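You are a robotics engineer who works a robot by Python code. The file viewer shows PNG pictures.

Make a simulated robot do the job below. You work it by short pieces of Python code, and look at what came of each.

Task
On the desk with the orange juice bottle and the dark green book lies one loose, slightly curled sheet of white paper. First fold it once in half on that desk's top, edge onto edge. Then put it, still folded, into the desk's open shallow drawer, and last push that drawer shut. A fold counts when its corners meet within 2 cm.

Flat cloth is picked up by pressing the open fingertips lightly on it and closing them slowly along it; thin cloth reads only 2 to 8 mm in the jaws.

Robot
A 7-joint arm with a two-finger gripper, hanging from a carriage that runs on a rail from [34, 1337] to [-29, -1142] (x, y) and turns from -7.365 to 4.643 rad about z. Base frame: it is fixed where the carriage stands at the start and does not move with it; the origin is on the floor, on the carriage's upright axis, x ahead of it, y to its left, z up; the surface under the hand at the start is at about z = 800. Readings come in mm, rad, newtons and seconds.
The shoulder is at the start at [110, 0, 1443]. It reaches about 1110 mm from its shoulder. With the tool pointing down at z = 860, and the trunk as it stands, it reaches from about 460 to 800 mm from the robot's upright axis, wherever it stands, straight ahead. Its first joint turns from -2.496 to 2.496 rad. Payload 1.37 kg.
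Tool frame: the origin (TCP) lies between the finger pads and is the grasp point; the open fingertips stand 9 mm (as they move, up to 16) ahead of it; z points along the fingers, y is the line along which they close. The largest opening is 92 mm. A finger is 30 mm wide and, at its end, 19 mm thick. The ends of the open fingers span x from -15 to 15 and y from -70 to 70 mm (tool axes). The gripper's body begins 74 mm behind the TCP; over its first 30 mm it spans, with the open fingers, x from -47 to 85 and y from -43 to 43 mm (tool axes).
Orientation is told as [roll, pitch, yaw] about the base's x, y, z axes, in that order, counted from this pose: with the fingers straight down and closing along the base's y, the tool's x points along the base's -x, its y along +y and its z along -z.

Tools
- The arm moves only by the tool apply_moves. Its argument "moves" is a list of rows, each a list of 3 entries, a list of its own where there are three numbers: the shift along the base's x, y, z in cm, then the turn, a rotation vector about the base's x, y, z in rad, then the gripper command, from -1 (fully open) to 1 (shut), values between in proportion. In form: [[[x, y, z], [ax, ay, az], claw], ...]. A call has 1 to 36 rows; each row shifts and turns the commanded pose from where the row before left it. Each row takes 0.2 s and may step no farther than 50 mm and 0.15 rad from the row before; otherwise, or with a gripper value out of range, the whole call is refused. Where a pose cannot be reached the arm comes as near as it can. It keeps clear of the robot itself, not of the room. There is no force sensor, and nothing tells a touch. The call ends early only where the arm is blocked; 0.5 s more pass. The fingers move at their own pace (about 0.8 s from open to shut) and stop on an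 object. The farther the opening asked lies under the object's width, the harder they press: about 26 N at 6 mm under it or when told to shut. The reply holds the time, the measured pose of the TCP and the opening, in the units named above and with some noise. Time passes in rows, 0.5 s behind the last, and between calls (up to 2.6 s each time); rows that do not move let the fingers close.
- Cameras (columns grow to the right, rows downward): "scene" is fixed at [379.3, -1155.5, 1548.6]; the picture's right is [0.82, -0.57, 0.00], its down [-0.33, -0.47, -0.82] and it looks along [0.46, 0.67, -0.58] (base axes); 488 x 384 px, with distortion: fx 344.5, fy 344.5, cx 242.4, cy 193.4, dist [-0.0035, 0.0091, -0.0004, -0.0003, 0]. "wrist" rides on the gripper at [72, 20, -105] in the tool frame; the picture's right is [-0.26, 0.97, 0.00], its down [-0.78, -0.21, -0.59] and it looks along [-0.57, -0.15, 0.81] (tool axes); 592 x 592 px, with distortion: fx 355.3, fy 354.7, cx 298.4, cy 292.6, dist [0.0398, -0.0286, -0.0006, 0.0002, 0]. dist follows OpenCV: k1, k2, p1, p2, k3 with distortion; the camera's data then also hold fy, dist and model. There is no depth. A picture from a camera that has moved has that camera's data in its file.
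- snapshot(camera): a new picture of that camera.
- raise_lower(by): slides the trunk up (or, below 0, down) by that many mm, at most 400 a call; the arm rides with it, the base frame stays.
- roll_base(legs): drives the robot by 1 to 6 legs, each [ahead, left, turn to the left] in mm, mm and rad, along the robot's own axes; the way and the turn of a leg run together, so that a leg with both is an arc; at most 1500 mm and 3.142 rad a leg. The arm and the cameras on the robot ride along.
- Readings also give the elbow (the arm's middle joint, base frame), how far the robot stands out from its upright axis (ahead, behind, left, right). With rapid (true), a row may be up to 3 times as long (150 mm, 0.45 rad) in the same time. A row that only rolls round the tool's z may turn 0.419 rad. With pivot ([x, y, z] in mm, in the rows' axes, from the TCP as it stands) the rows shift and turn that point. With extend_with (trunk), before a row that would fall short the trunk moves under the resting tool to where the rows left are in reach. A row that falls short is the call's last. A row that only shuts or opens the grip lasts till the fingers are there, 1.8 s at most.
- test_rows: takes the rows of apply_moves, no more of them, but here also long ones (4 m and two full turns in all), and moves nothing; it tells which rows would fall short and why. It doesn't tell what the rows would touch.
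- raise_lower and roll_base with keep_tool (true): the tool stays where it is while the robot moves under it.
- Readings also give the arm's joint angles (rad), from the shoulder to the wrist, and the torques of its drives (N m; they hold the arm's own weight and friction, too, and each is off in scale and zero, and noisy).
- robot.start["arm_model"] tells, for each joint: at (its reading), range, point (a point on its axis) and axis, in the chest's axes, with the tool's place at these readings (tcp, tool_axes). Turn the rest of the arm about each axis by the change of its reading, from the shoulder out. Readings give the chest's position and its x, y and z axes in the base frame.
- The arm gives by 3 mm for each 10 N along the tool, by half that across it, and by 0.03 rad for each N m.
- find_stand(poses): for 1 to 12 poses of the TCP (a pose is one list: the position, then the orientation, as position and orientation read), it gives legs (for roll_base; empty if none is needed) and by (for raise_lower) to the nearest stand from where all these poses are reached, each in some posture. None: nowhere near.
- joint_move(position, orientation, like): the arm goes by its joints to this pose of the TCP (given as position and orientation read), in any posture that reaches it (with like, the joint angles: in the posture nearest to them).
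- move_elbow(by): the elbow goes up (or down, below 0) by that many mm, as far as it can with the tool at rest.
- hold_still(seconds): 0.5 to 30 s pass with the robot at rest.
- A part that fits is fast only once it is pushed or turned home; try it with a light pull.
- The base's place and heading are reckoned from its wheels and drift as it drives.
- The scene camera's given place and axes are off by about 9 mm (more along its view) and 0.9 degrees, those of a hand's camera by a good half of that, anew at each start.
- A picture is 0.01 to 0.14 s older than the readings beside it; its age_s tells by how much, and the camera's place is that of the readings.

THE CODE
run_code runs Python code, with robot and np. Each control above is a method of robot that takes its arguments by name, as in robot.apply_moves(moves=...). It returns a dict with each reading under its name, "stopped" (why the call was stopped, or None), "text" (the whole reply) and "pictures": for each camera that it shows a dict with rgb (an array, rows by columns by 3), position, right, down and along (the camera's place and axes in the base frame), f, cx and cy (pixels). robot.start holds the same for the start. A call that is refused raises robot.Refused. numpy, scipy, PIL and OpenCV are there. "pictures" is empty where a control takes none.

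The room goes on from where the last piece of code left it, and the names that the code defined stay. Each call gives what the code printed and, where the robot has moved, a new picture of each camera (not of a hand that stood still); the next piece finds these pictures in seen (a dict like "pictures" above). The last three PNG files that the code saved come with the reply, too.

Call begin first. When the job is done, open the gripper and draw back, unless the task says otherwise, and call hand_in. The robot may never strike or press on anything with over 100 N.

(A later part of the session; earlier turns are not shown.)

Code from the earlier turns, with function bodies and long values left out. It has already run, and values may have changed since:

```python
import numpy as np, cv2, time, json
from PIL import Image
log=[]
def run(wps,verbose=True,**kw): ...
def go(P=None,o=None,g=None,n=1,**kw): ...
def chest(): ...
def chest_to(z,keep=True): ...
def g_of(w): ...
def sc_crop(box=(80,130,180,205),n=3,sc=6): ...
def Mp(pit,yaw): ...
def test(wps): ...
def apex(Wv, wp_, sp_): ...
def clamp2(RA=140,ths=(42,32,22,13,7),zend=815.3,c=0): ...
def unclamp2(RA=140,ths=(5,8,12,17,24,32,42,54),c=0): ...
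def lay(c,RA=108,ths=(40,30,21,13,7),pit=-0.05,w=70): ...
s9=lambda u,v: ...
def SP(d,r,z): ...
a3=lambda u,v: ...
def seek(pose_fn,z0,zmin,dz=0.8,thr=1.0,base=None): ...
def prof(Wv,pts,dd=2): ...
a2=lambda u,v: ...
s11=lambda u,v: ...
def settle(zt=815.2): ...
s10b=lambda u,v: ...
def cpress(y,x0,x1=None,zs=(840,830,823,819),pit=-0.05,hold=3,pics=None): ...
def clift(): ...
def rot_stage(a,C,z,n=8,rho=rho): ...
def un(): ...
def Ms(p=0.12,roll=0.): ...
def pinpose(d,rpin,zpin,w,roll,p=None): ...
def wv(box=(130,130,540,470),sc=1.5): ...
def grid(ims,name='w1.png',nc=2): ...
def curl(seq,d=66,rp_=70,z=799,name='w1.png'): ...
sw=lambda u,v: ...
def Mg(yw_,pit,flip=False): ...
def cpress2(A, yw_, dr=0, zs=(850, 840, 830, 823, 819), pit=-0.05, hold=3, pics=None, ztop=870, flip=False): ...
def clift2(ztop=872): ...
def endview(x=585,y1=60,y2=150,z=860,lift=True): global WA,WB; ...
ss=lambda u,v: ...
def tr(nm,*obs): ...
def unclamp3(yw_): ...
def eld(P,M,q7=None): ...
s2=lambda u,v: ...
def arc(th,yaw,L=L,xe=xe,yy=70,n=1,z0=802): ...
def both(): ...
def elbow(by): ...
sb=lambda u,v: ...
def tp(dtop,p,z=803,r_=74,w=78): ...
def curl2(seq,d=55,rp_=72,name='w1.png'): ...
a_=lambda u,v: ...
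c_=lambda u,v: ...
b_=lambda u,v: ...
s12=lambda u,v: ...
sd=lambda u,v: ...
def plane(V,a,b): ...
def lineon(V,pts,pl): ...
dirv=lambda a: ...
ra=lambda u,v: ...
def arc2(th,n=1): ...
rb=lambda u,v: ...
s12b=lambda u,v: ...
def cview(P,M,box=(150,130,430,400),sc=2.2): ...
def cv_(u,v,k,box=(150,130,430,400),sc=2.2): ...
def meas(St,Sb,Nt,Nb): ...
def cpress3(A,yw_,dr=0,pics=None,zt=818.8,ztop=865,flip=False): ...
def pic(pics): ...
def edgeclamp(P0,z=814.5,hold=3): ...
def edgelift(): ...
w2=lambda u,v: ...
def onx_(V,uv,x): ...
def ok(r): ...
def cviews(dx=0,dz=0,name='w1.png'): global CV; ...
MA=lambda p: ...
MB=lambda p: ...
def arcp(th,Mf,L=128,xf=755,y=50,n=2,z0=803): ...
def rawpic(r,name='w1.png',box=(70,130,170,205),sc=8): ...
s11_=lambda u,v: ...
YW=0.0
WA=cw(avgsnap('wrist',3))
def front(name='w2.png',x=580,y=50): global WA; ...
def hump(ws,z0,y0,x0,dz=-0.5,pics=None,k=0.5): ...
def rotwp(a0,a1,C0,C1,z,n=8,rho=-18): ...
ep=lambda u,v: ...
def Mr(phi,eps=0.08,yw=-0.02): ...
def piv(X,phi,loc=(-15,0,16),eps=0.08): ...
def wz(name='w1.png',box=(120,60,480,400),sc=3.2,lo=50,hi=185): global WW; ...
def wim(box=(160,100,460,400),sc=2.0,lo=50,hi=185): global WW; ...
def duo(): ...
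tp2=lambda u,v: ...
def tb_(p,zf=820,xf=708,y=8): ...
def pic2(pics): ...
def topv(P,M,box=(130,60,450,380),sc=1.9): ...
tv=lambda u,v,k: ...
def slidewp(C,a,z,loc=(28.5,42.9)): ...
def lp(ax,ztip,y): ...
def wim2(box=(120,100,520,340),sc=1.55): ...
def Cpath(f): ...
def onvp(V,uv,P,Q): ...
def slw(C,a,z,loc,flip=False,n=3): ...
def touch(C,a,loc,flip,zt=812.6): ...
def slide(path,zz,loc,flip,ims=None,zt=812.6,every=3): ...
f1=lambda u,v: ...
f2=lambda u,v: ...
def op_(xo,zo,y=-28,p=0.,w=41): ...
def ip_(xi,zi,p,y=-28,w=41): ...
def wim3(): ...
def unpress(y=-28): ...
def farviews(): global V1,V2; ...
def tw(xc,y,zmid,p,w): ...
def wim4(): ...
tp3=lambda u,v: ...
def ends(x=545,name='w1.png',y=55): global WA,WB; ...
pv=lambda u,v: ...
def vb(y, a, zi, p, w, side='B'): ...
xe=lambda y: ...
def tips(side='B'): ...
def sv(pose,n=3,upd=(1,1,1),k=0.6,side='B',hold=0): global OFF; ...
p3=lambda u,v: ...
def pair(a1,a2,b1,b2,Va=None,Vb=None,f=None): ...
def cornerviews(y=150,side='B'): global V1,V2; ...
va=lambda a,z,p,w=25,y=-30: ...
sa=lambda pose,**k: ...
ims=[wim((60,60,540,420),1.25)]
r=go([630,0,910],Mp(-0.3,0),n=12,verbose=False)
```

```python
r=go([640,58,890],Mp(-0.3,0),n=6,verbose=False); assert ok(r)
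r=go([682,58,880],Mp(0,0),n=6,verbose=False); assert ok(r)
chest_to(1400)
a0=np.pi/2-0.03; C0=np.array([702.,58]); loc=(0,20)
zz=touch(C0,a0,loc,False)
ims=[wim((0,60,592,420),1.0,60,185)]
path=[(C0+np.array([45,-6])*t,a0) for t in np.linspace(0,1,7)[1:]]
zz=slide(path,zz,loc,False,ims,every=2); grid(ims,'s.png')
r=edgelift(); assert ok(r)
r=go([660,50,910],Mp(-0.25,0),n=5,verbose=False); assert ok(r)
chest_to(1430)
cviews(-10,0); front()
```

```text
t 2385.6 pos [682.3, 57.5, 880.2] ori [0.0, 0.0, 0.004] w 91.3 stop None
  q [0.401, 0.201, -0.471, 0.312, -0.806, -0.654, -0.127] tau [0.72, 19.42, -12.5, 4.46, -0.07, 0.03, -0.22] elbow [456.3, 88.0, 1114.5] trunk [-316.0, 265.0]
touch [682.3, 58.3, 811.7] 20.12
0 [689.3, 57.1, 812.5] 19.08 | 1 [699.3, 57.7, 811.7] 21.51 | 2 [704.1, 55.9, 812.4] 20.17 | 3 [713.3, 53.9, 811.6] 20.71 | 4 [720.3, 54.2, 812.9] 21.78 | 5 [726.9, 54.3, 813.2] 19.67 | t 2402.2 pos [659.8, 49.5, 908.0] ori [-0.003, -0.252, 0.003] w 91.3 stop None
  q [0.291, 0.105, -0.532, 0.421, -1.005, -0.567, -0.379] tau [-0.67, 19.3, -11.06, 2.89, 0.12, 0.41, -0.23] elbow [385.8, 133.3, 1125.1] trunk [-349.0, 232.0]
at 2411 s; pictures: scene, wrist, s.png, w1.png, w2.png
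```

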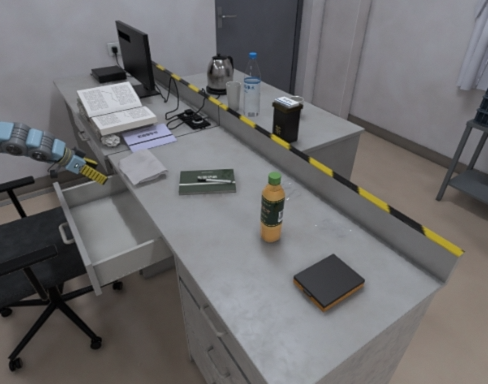

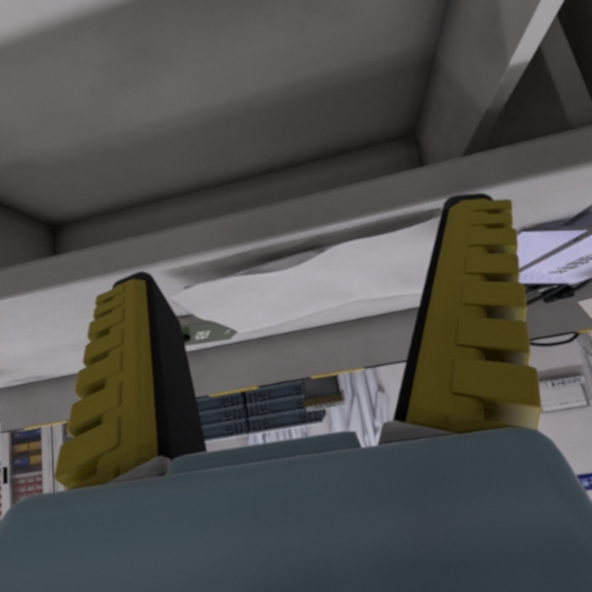

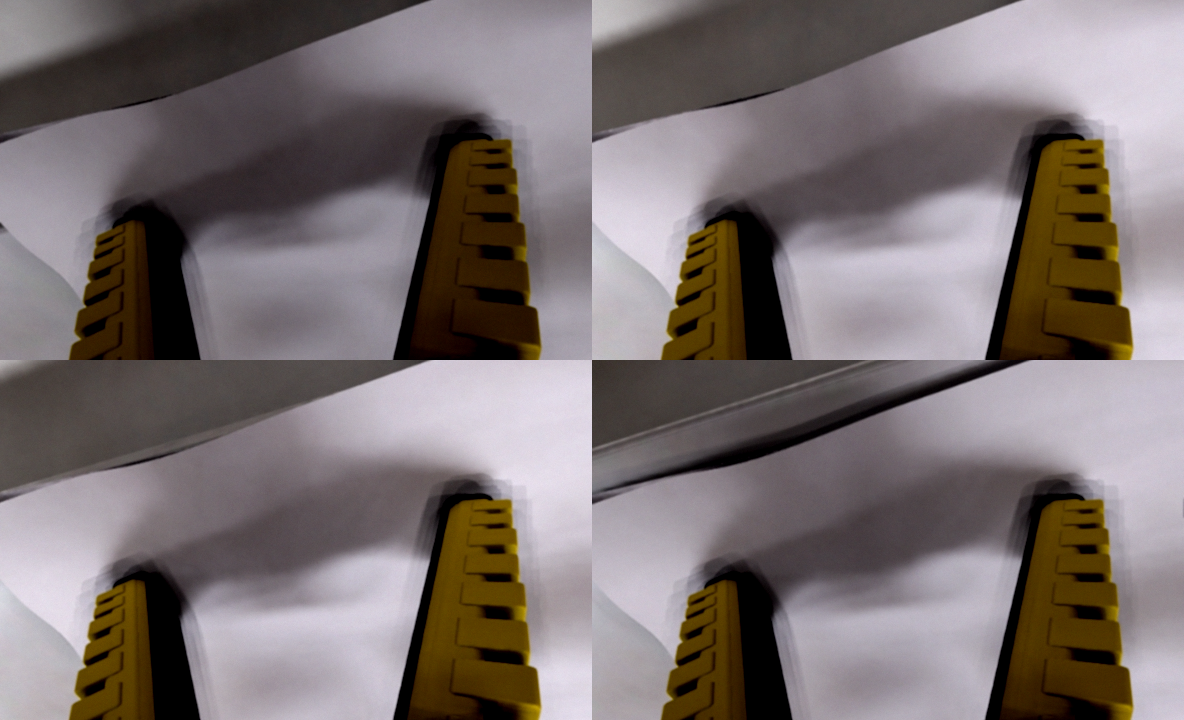

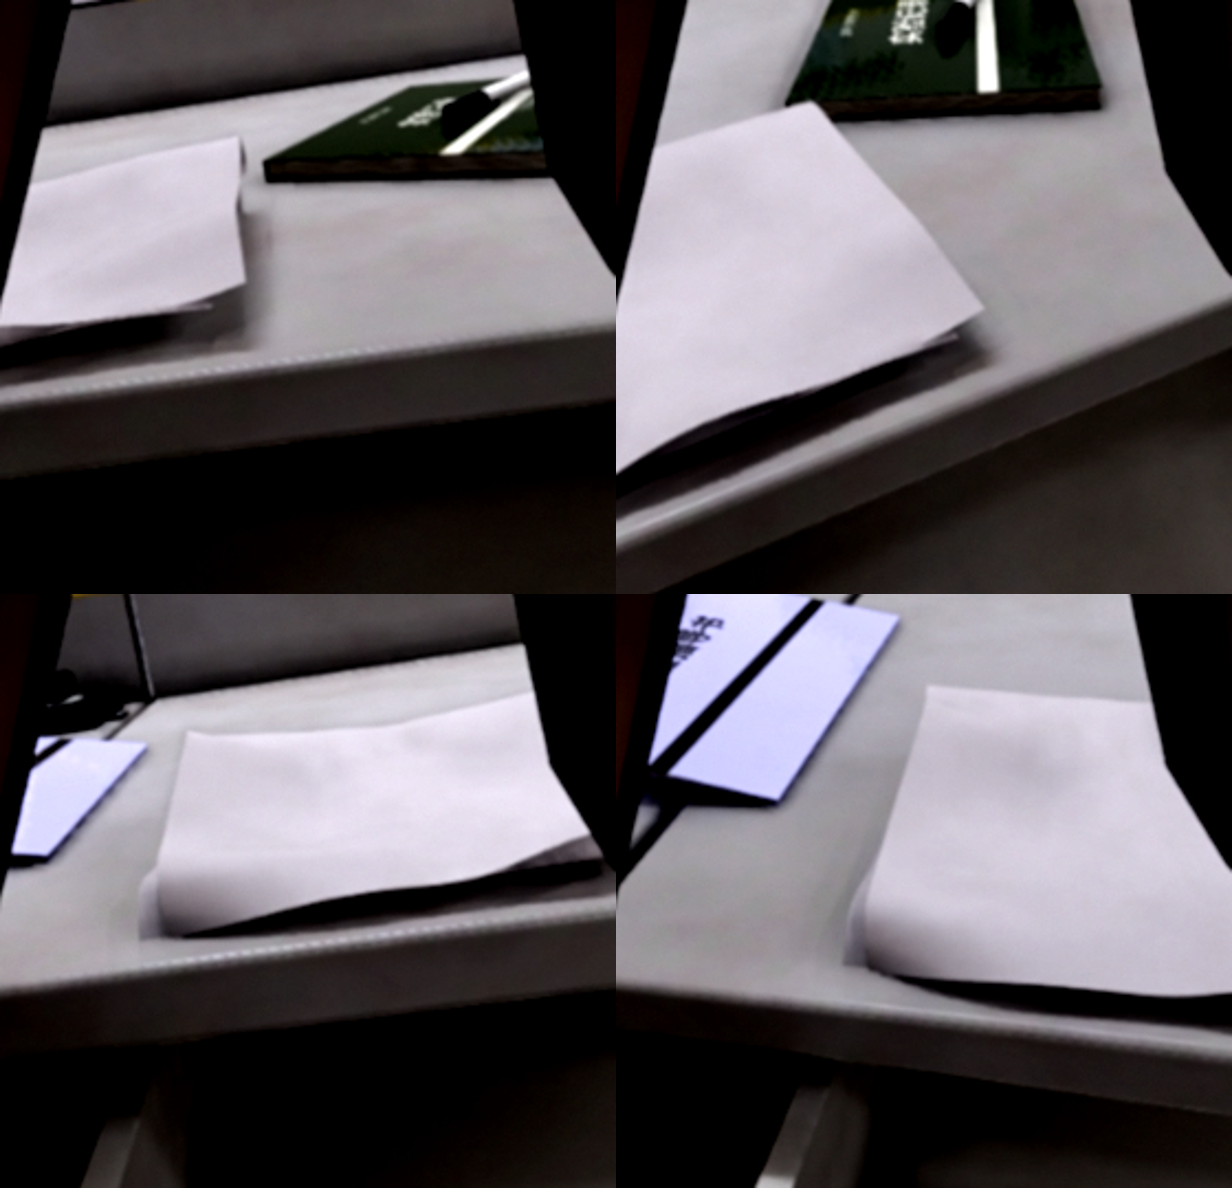

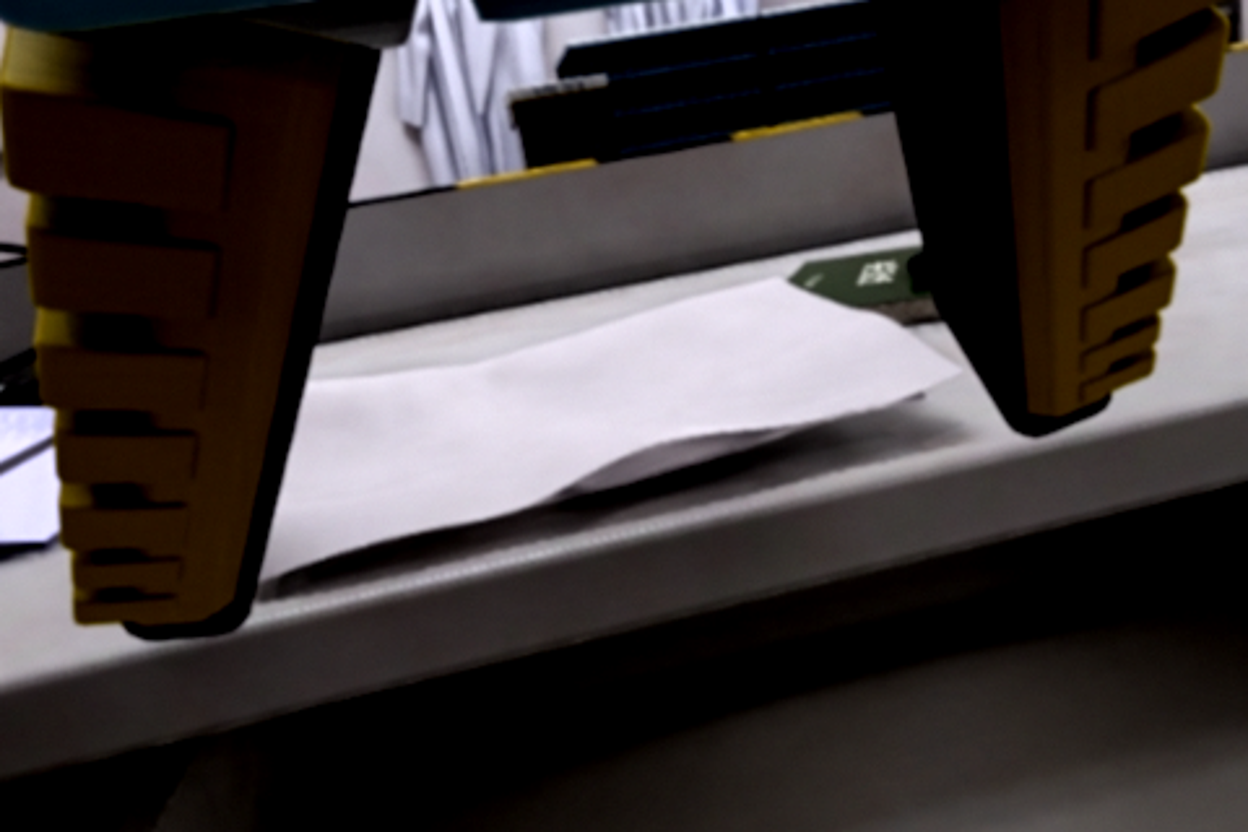

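```python
meas([(246,283),(986,310)],[(213,307),(960,338)],[(164,936),(868,968)],[(139,940),(843,965)])
```

```text
St [672.6 -53.1 816.5] [0.8, 0.8]
Sb [670.9 -43.3 811.7] [0.7, 0.7]
Nt [674.5 152.4 802.2] [0.7, 0.7]
Nb [675.2 160.  801.9] [0.4, 0.4]
S [ 1.7 -9.8  4.8] 11.0
N [-0.7 -7.5  0.3] 7.6
at 2411 s; pictures: none, as the robot has not moved
```

```python
robot.hold_still(seconds=2.0)
r=go([650,54,890],Mp(-0.35,0),n=6,verbose=False); assert ok(r)
r=go([720,54,890],Mp(-0.1,0),n=5,verbose=False); assert ok(r)
chest_to(1392)
a0=np.pi/2-0.02; C0=np.array([742.,52]); loc=(0,0)
zz=touch(C0,a0,loc,False,zt=813.2)
ims=[wim((0,60,592,420),1.0,60,185)]
path=[(C0+np.array([-51,0])*t,a0) for t in np.linspace(0,1,7)[1:]]
zz=slide(path,zz,loc,False,ims,zt=813.2,every=2); grid(ims,'s.png')
r=edgelift(); assert ok(r)
r=go([640,50,910],Mp(-0.3,0),n=5,verbose=False); assert ok(r)
chest_to(1435)
cviews(-45,0); front(x=540)
```

```text
t 2417.3 pos [721.2, 54.5, 888.3] ori [-0.003, -0.101, 0.004] w 91.3 stop None
  q [0.449, 0.218, -0.476, 0.29, -0.764, -0.618, -0.091] tau [0.02, 21.97, -12.92, 5.47, -0.14, 0.24, -0.17] elbow [470.3, 74.5, 1120.4] trunk [-310.0, 271.0]
touch [743.9, 52.7, 813.3] 22.79
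0 [734.6, 52.6, 811.5] 21.69 | 1 [725.6, 52.0, 813.9] 22.18 | 2 [717.4, 51.5, 814.9] 20.72 | 3 [709.2, 51.6, 812.9] 19.51 | 4 [699.3, 51.2, 811.8] 21.63 | 5 [691.7, 50.8, 814.8] 19.81 | t 2434.1 pos [640.0, 49.0, 908.3] ori [-0.005, -0.304, 0.005] w 91.3 stop None
  q [0.19, 0.08, -0.511, 0.466, -0.977, -0.56, -0.431] tau [-0.24, 18.08, -9.87, 2.56, 0.07, 0.6, -0.15] elbow [359.7, 141.4, 1120.8] trunk [-352.0, 229.0]
at 2443 s; pictures: scene, wrist, s.png, w1.png, w2.png
```

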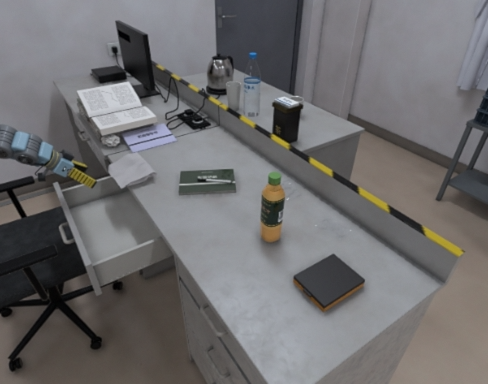

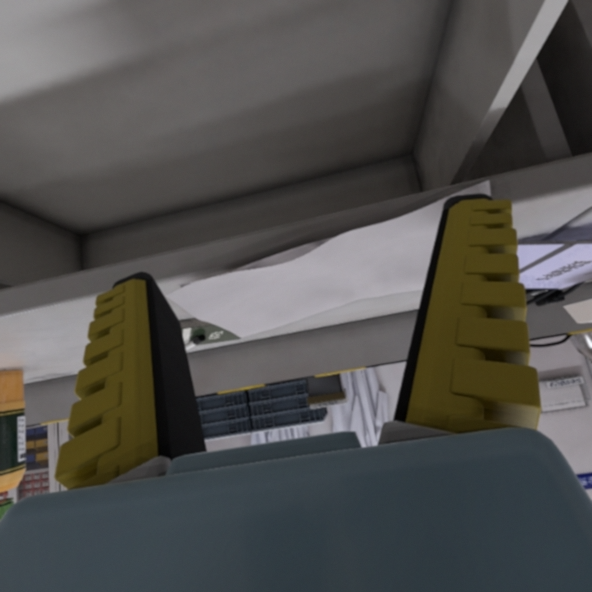

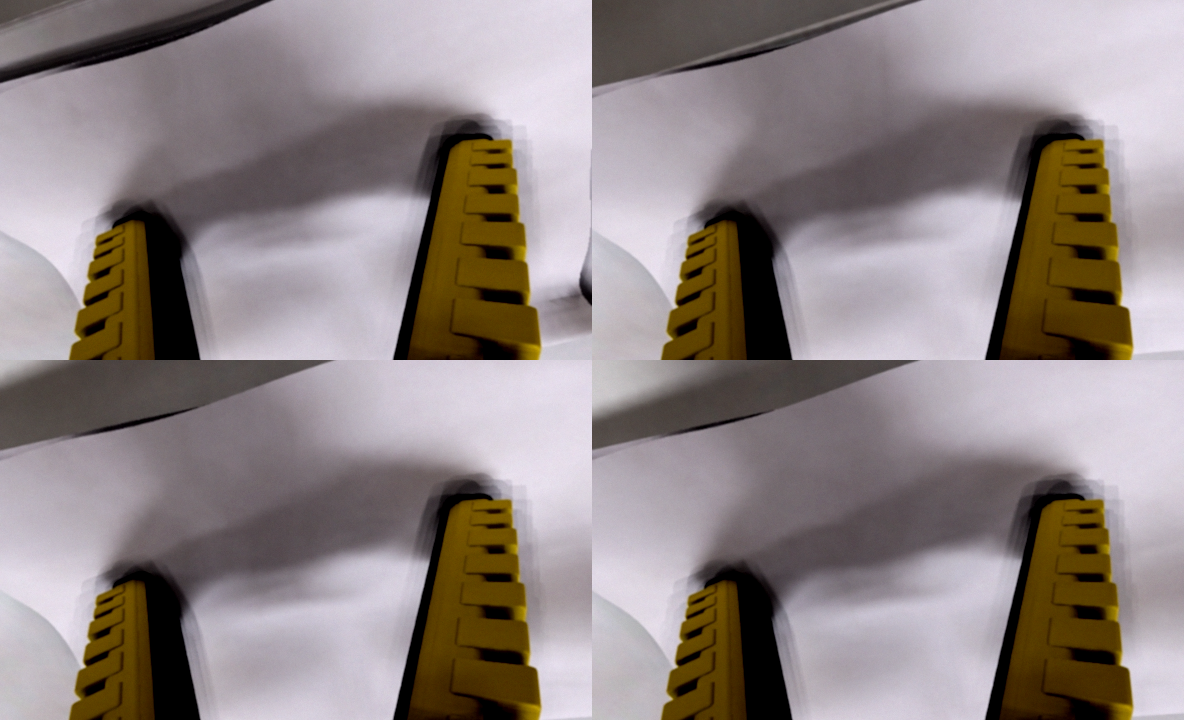

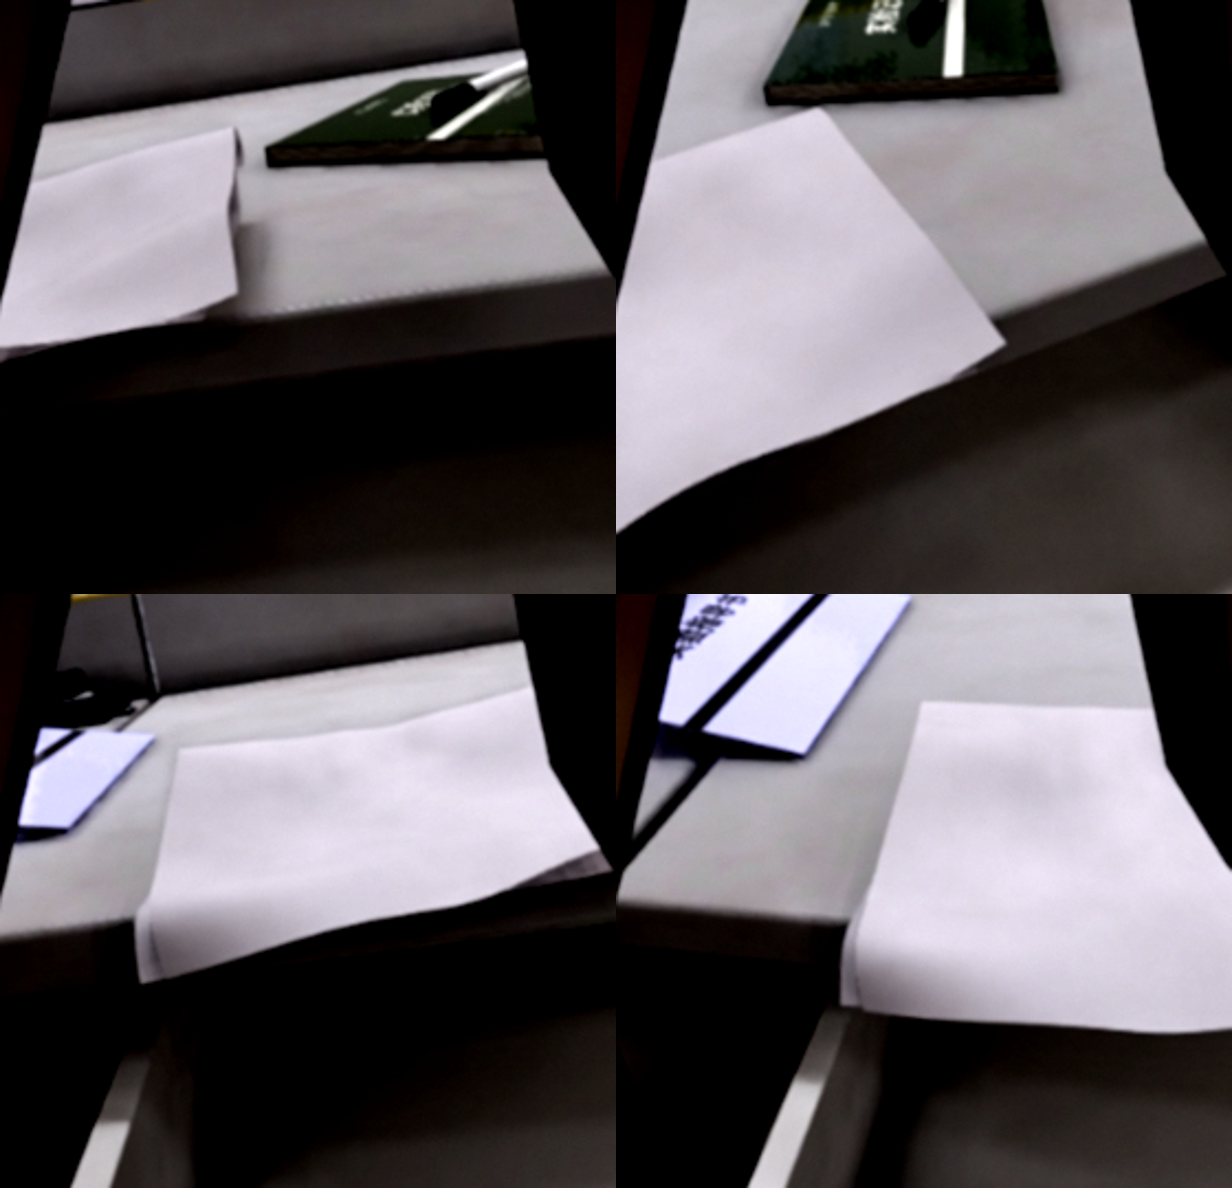

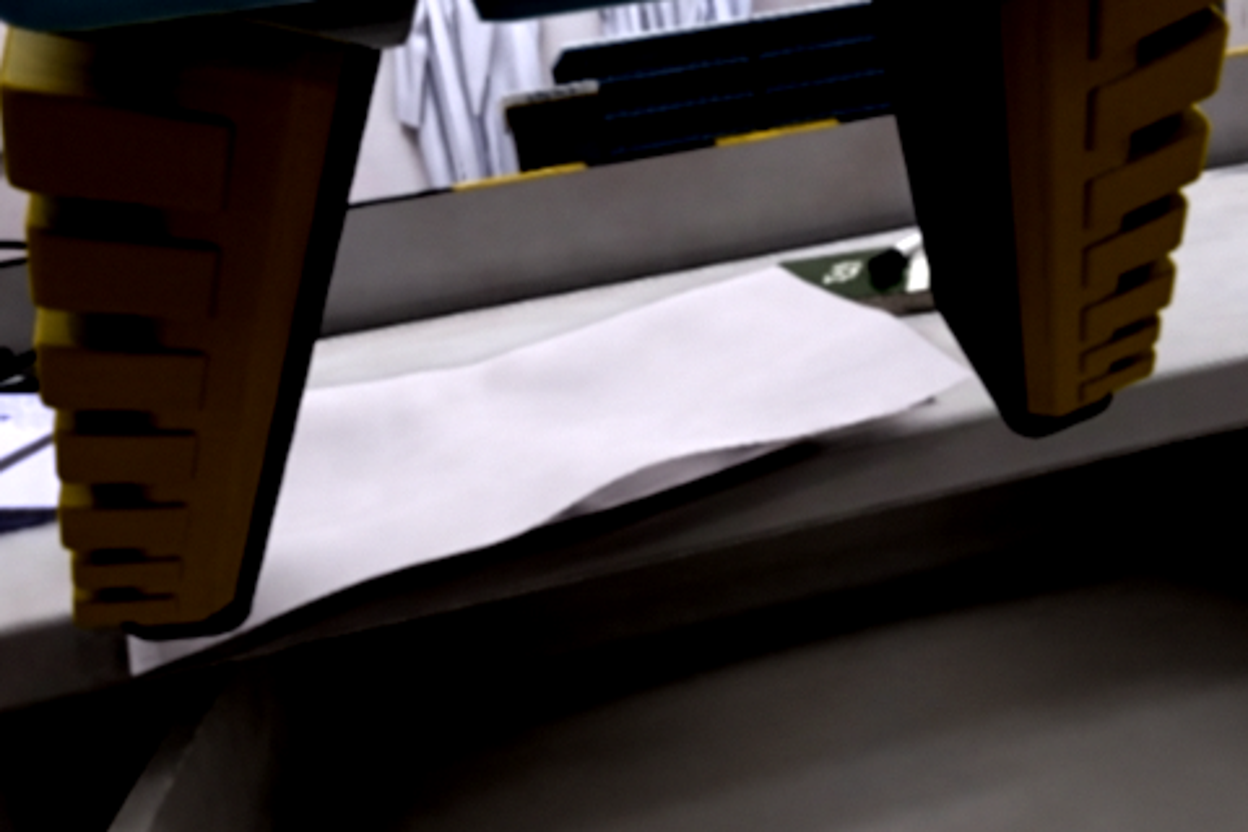

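```python
meas([(238,293),(1008,343)],[(205,318),(980,370)],[(163,977),(862,1008)],[(141,983),(839,1004)])
print([onx_(WA,w2(*p),622) for p in [(370,580),(490,545),(560,515),(640,470),(700,452),(640,500),(720,473)]])
print(YW, chest())
Y0=50; YD=-30
way=[([565,Y0,870],MA(-1.3),None,1),([575,Y0,823],MA(-1.3),None,1),([627,Y0,808.5],MA(-1.3),None,1)]
test(way)
down=[([600,Y0,960],MA(-0.2),None,1),([590,YD,940],MA(-0.15),None,1),([590,YD,900],MA(-0.2),None,1),([590,YD,850],MA(-0.4),None,1),([600,YD,800],MA(-0.6),None,1),([612,YD,760],MA(-0.75),None,1),([622,YD,735],MA(-0.8),None,1),([605,YD,700],MA(-0.8),None,1),([570,YD,722],MA(-0.6),None,1)]
test(down)
```

```text
St [622.2 -52.7 820. ] [0.2, 0.2]
Sb [621.6 -43.5 815. ] [0.2, 0.2]
Nt [632.5 153.3 792. ] [0.7, 0.7]
Nb [634.7 160.7 790.1] [1.3, 1.3]
S [ 0.6 -9.2  5. ] 10.5
N [-2.3 -7.4  1.8] 8.0
[array([622., 102., 803.]), array([622.,  75., 805.]), array([622.,  58., 808.]), array([622.,  37., 814.]), array([622.,  22., 816.]), array([622.,  39., 807.]), array([622.,  18., 809.])]
0.0 [   0.7    1.2 1435.6]
every row is in reach
every row is in reach
at 2443 s; pictures: scene, wrist
```

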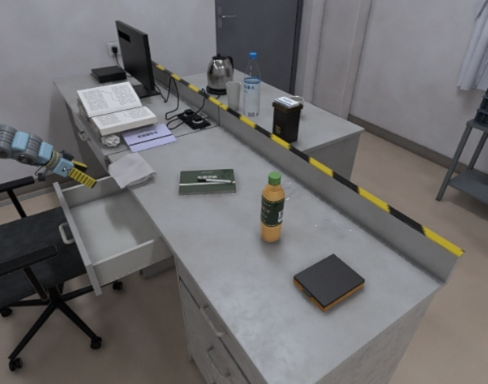

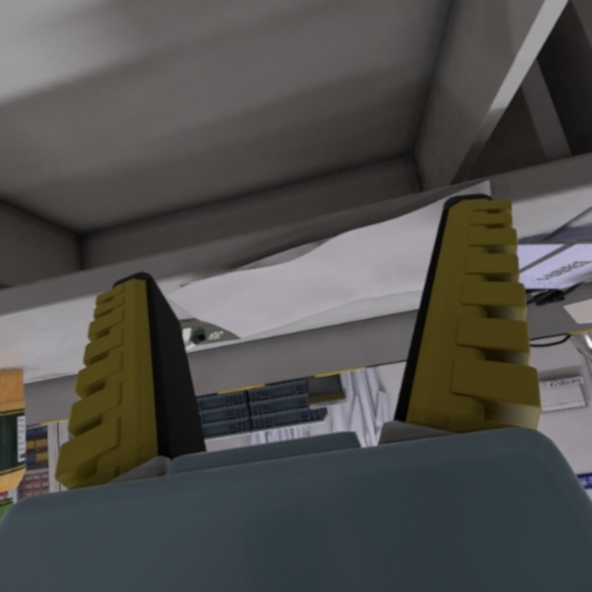

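```python
Y0=52
r=go([555,Y0,900],Mp(-0.8,0),n=4,verbose=False); assert ok(r)
r=go([555,Y0,890],MA(-1.0),g=g_of(56),n=14,verbose=False); assert ok(r)
r=go([565,Y0,870],MA(-1.3),n=5,verbose=False); assert ok(r); print(r['elbow'],r['chest position'])
r=go([575,Y0,824],n=5,verbose=False); assert ok(r); print(r['position'],r['elbow'])
ims=[wim((100,80,500,400),1.5)]
r=go([605,Y0,816],n=5,verbose=False); assert ok(r)
r=go([630,Y0,809.5],n=5,verbose=False); assert ok(r); print(r['position'],r['elbow'],r['width'])
ims.append(wim((100,80,500,400),1.5)); grid(ims)
```

```text
[98.5, 22.1, 955.4] [0.5, 1.0, 1435.4]
[577.2, 50.1, 824.0] [112.2, 40.0, 942.3]
[630.3, 49.5, 809.5] [169.9, 47.4, 937.9] 56.6
at 2453 s; pictures: scene, wrist, w1.png
```

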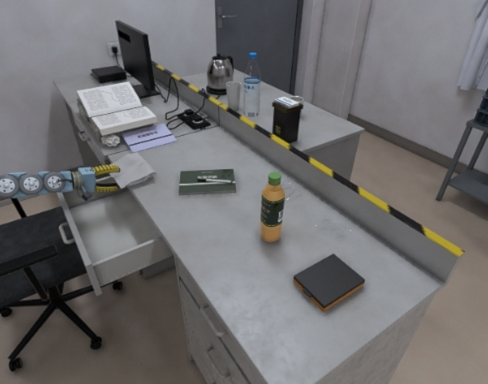

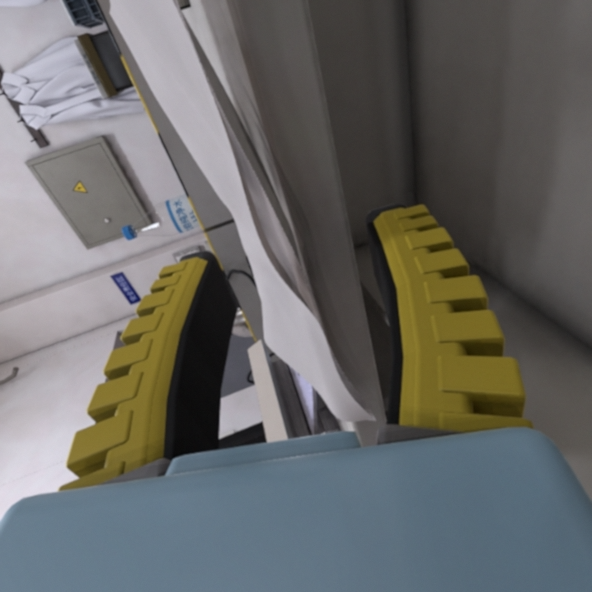

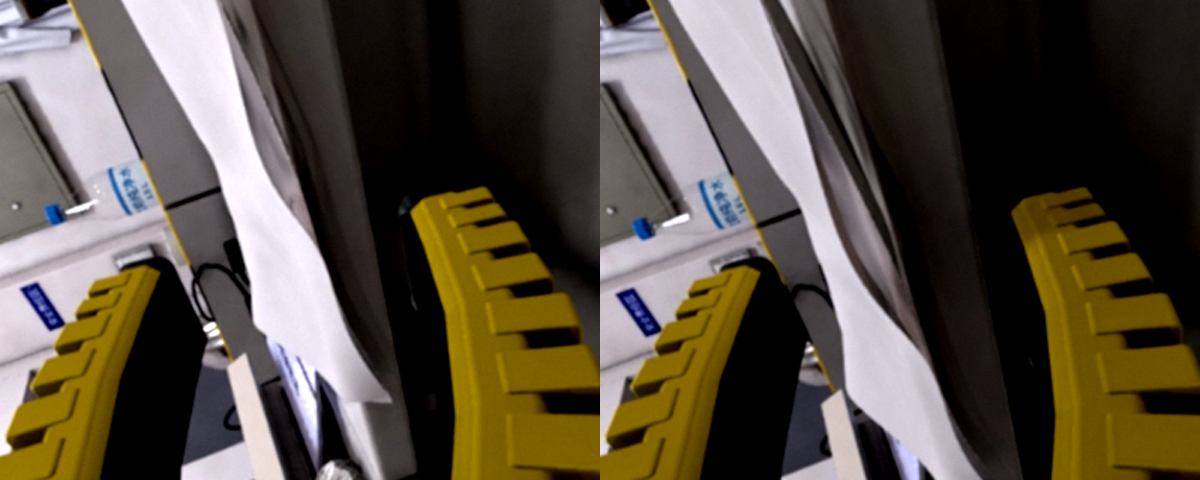

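```python
ims=[]
for w in (35,18,8,4):
    r=run([(None,None,g_of(w),3),(None,None,None,1)],verbose=False); assert ok(r); print(w,r['width'],r['position'],r['joint torques'][1:4]); ims.append(wim((100,80,500,400),1.5))
grid(ims)
```

```text
35 35.6 [631.6, 49.3, 809.2] [11.84, -4.08, 9.68]
18 19.1 [630.7, 49.6, 807.5] [10.9, -4.16, 9.21]
8 9.5 [630.6, 49.3, 807.8] [12.08, -4.53, 9.26]
4 6.5 [630.5, 49.4, 807.8] [11.02, -3.64, 9.08]
at 2461 s; pictures: scene, wrist, w1.png
```

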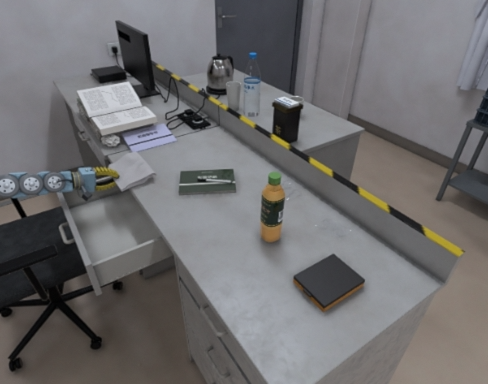

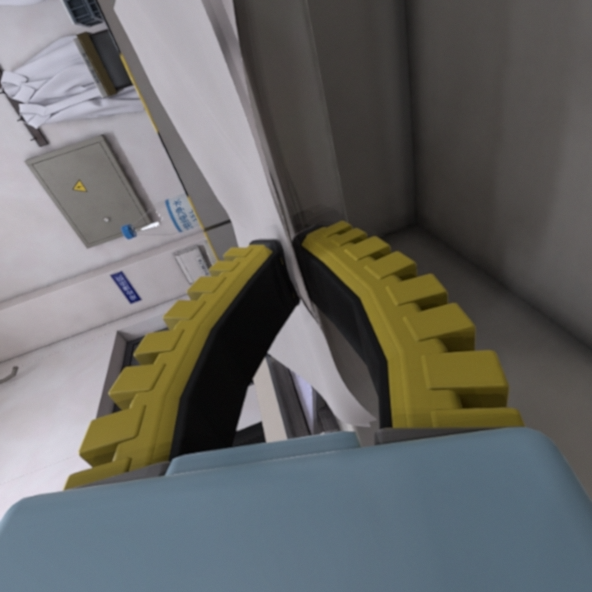

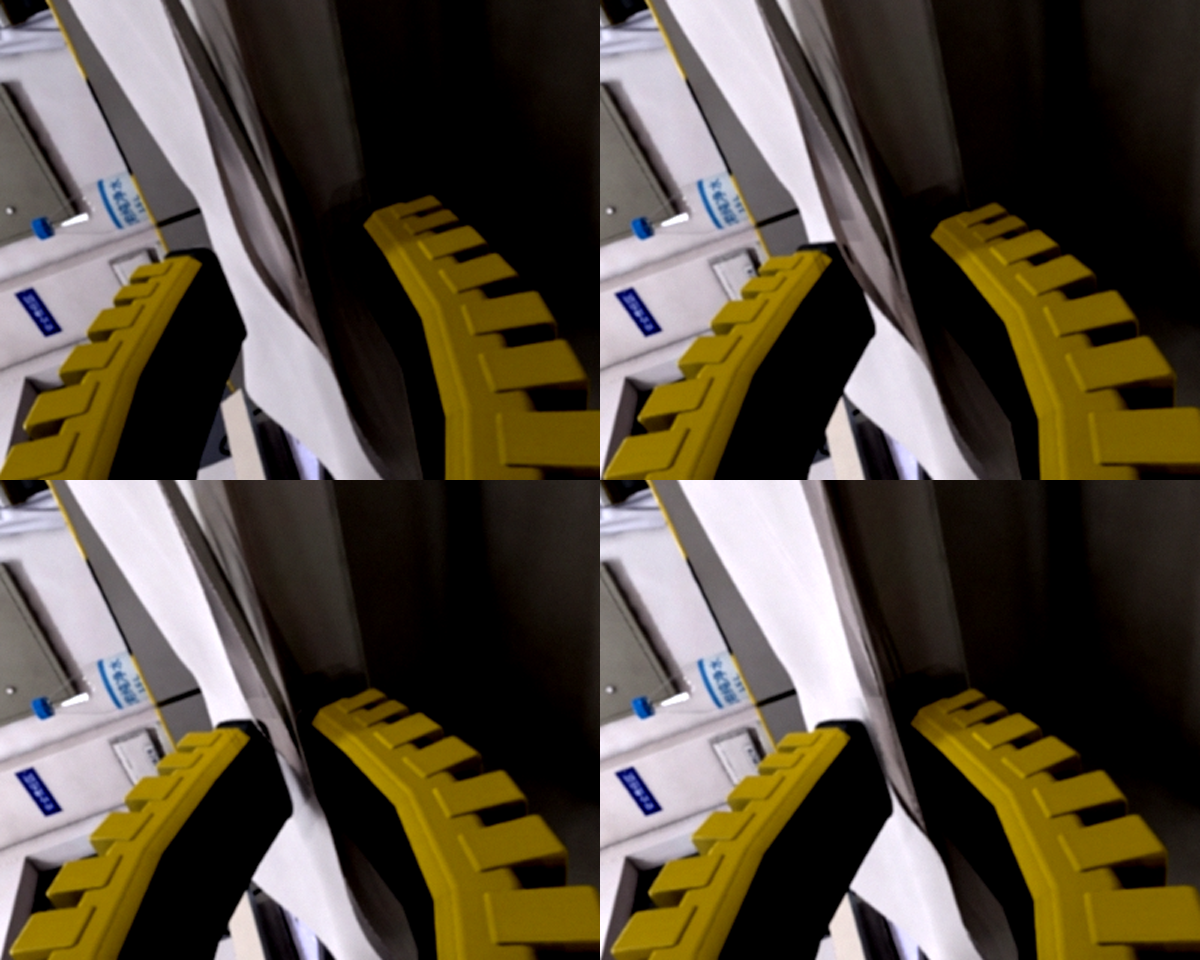

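```python
print([ (l['time'],l['width']) for l in log if l['width']<8 and l['time']>1660][:60])
r=run([(None,None,None,3)],verbose=False); print(r['width'])
r=run([(None,None,g_of(14),3),(None,None,None,1)],verbose=False); assert ok(r); print(r['width'])
r=run([(None,None,g_of(3.7),4),(None,None,None,2)],verbose=False); assert ok(r); print(r['width'],r['position'],r['joint torques'][1:4])
grid([wim((200,150,400,330),5)],nc=1)
```

```text
[(1713.4, 6.1), (1715.5, 4.9), (1718.3, 4.9), (1722.5, 4.9), (1727.3, 4.9), (1729.2, 4.9), (1733.3, 4.9), (1736.0, 4.9), (1739.3, 4.9), (2459.8, 6.5)]
5.3
15.4
5.4 [631.1, 51.1, 808.3] [11.66, -3.26, 10.14]
at 2467 s; pictures: scene, wrist, w1.png
```

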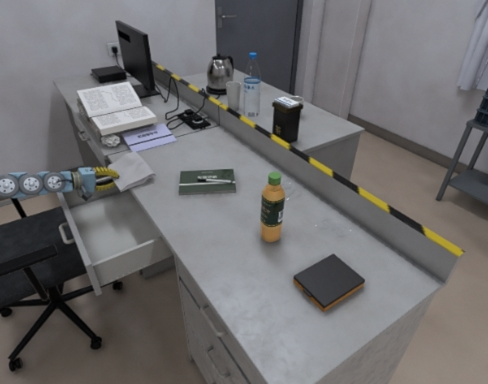

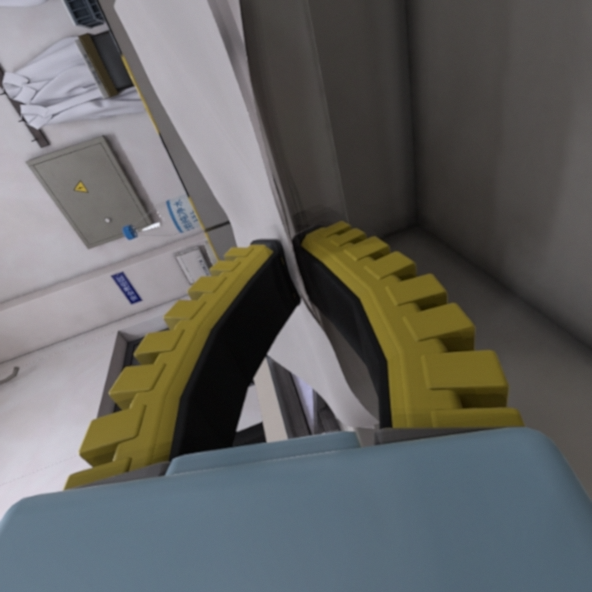

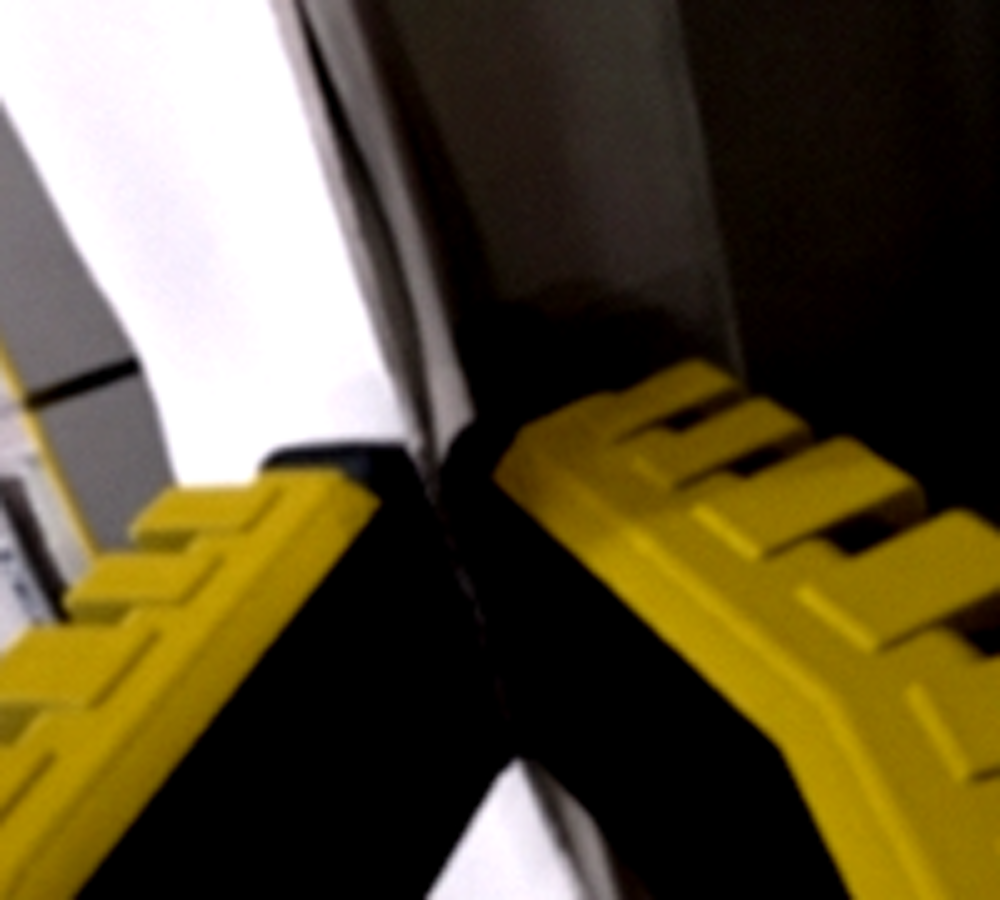

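```python
ims=[]
for ths in ([0.12,0.2,0.3,0.4],[0.5,0.6,0.7,0.8],[0.9,1.0,1.1,1.2]):
    r=run([arcp(t,MA,L=128,xf=758,y=Y0,n=2) for t in ths],verbose=False); assert ok(r); print(r['position'],r['width'],r['elbow']); pic2(ims)
grid(ims,nc=1)
```

```text
[641.4, 50.8, 851.9] 4.5 [189.3, -8.8, 954.4]
[668.9, 51.4, 894.8] 4.5 [293.1, -41.7, 1022.4]
[713.9, 50.4, 921.8] 4.5 [414.5, -15.8, 1083.3]
at 2473 s; pictures: scene, wrist, w1.png
```

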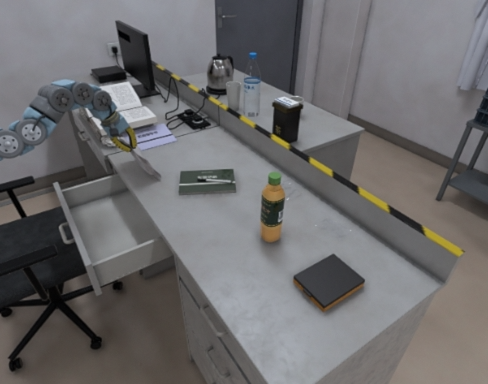

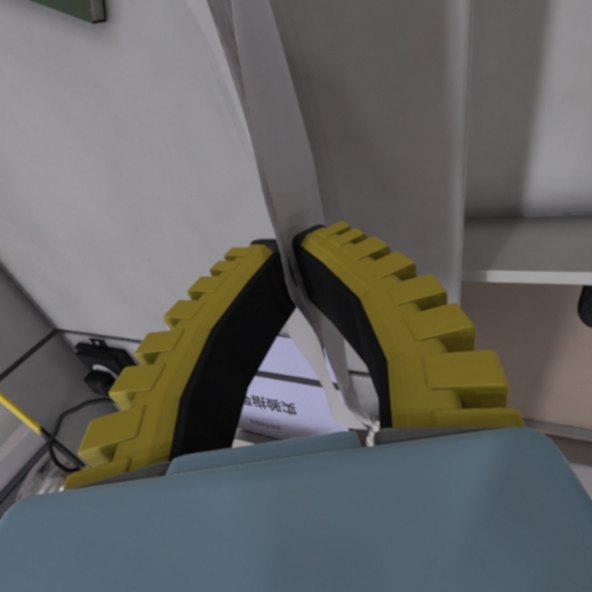

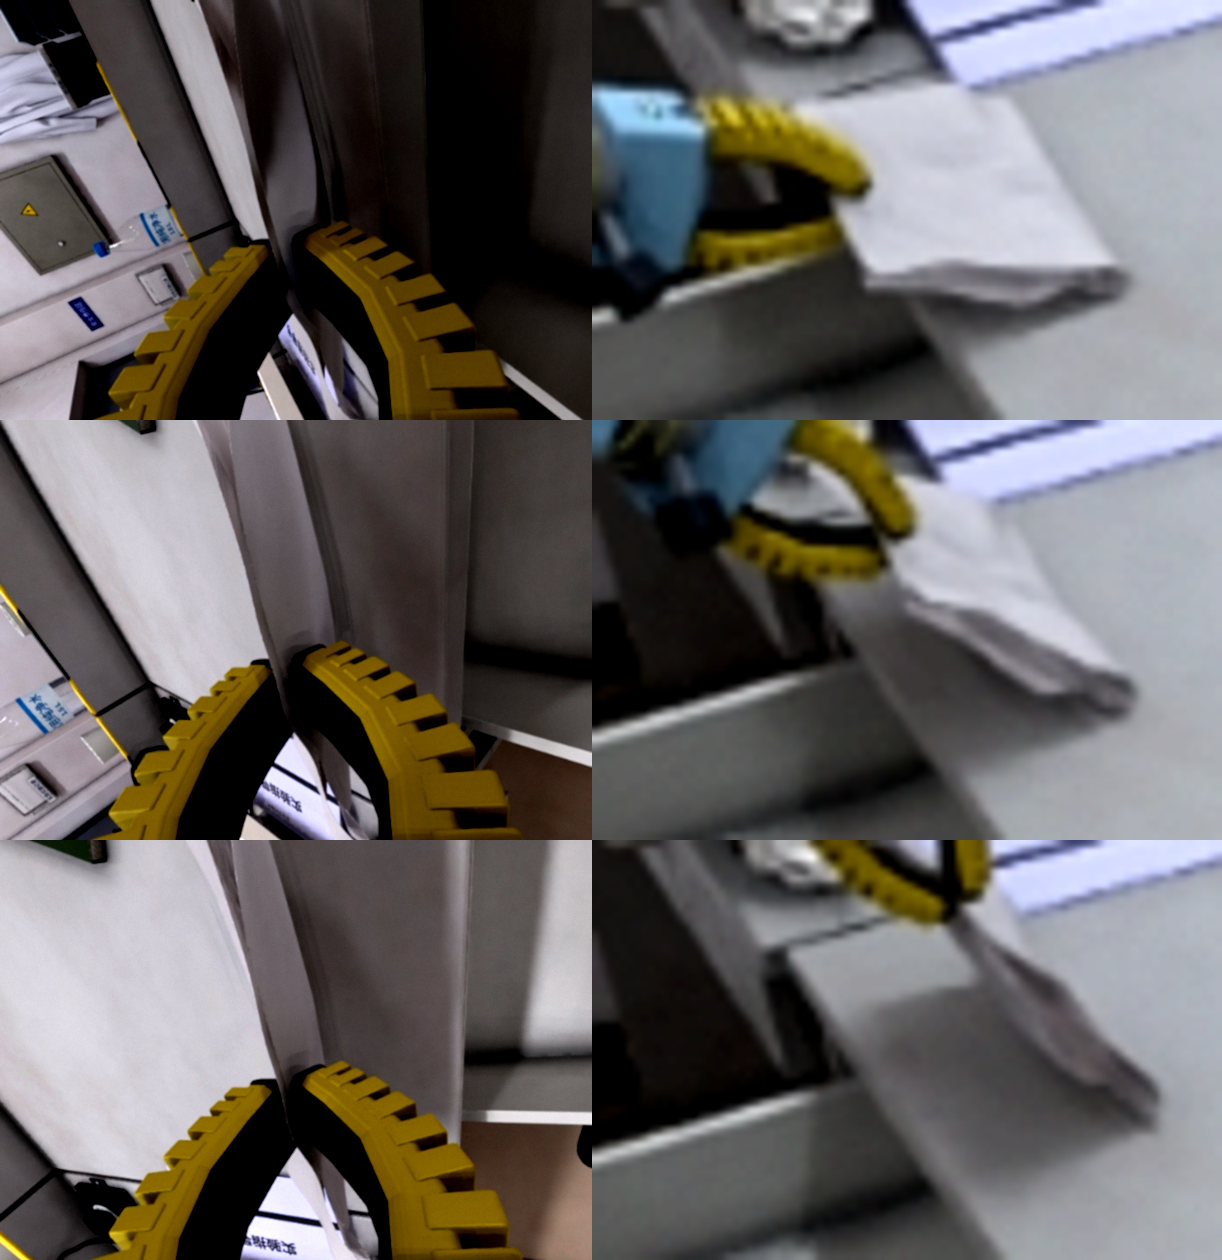

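```python
ims=[]
r=run([([705,Y0,952],MA(-0.35),None,5),(None,None,None,1)],verbose=False); assert ok(r); print(r['position'],r['width'],r['elbow'])
r=run([([600,Y0-20,952],MA(-0.25),None,10),([580,YD,945],MA(-0.18),None,8),(None,None,None,1)],verbose=False); assert ok(r); print(r['position'],r['width'],r['elbow'],r['chest position'])
Image.fromarray(sc_crop(box=(30,90,200,270),n=2,sc=6)).save('s.png')
down=[([580,YD,900],MA(-0.2),None,1),([583,YD,850],MA(-0.38),None,1),([592,YD,800],MA(-0.58),None,1),([608,YD,760],MA(-0.72),None,1),([618,YD,735],MA(-0.8),None,1),([605,YD,700],MA(-0.8),None,1),([570,YD,722],MA(-0.6),None,1)]
test(down)
```

```text
[704.9, 52.3, 950.8] 4.5 [418.7, -19.1, 1096.4]
[580.6, -32.3, 945.2] 4.5 [347.2, -157.4, 1142.8] [0.4, 1.3, 1435.0]
every row is in reach
at 2479 s; pictures: scene, wrist, s.png
```

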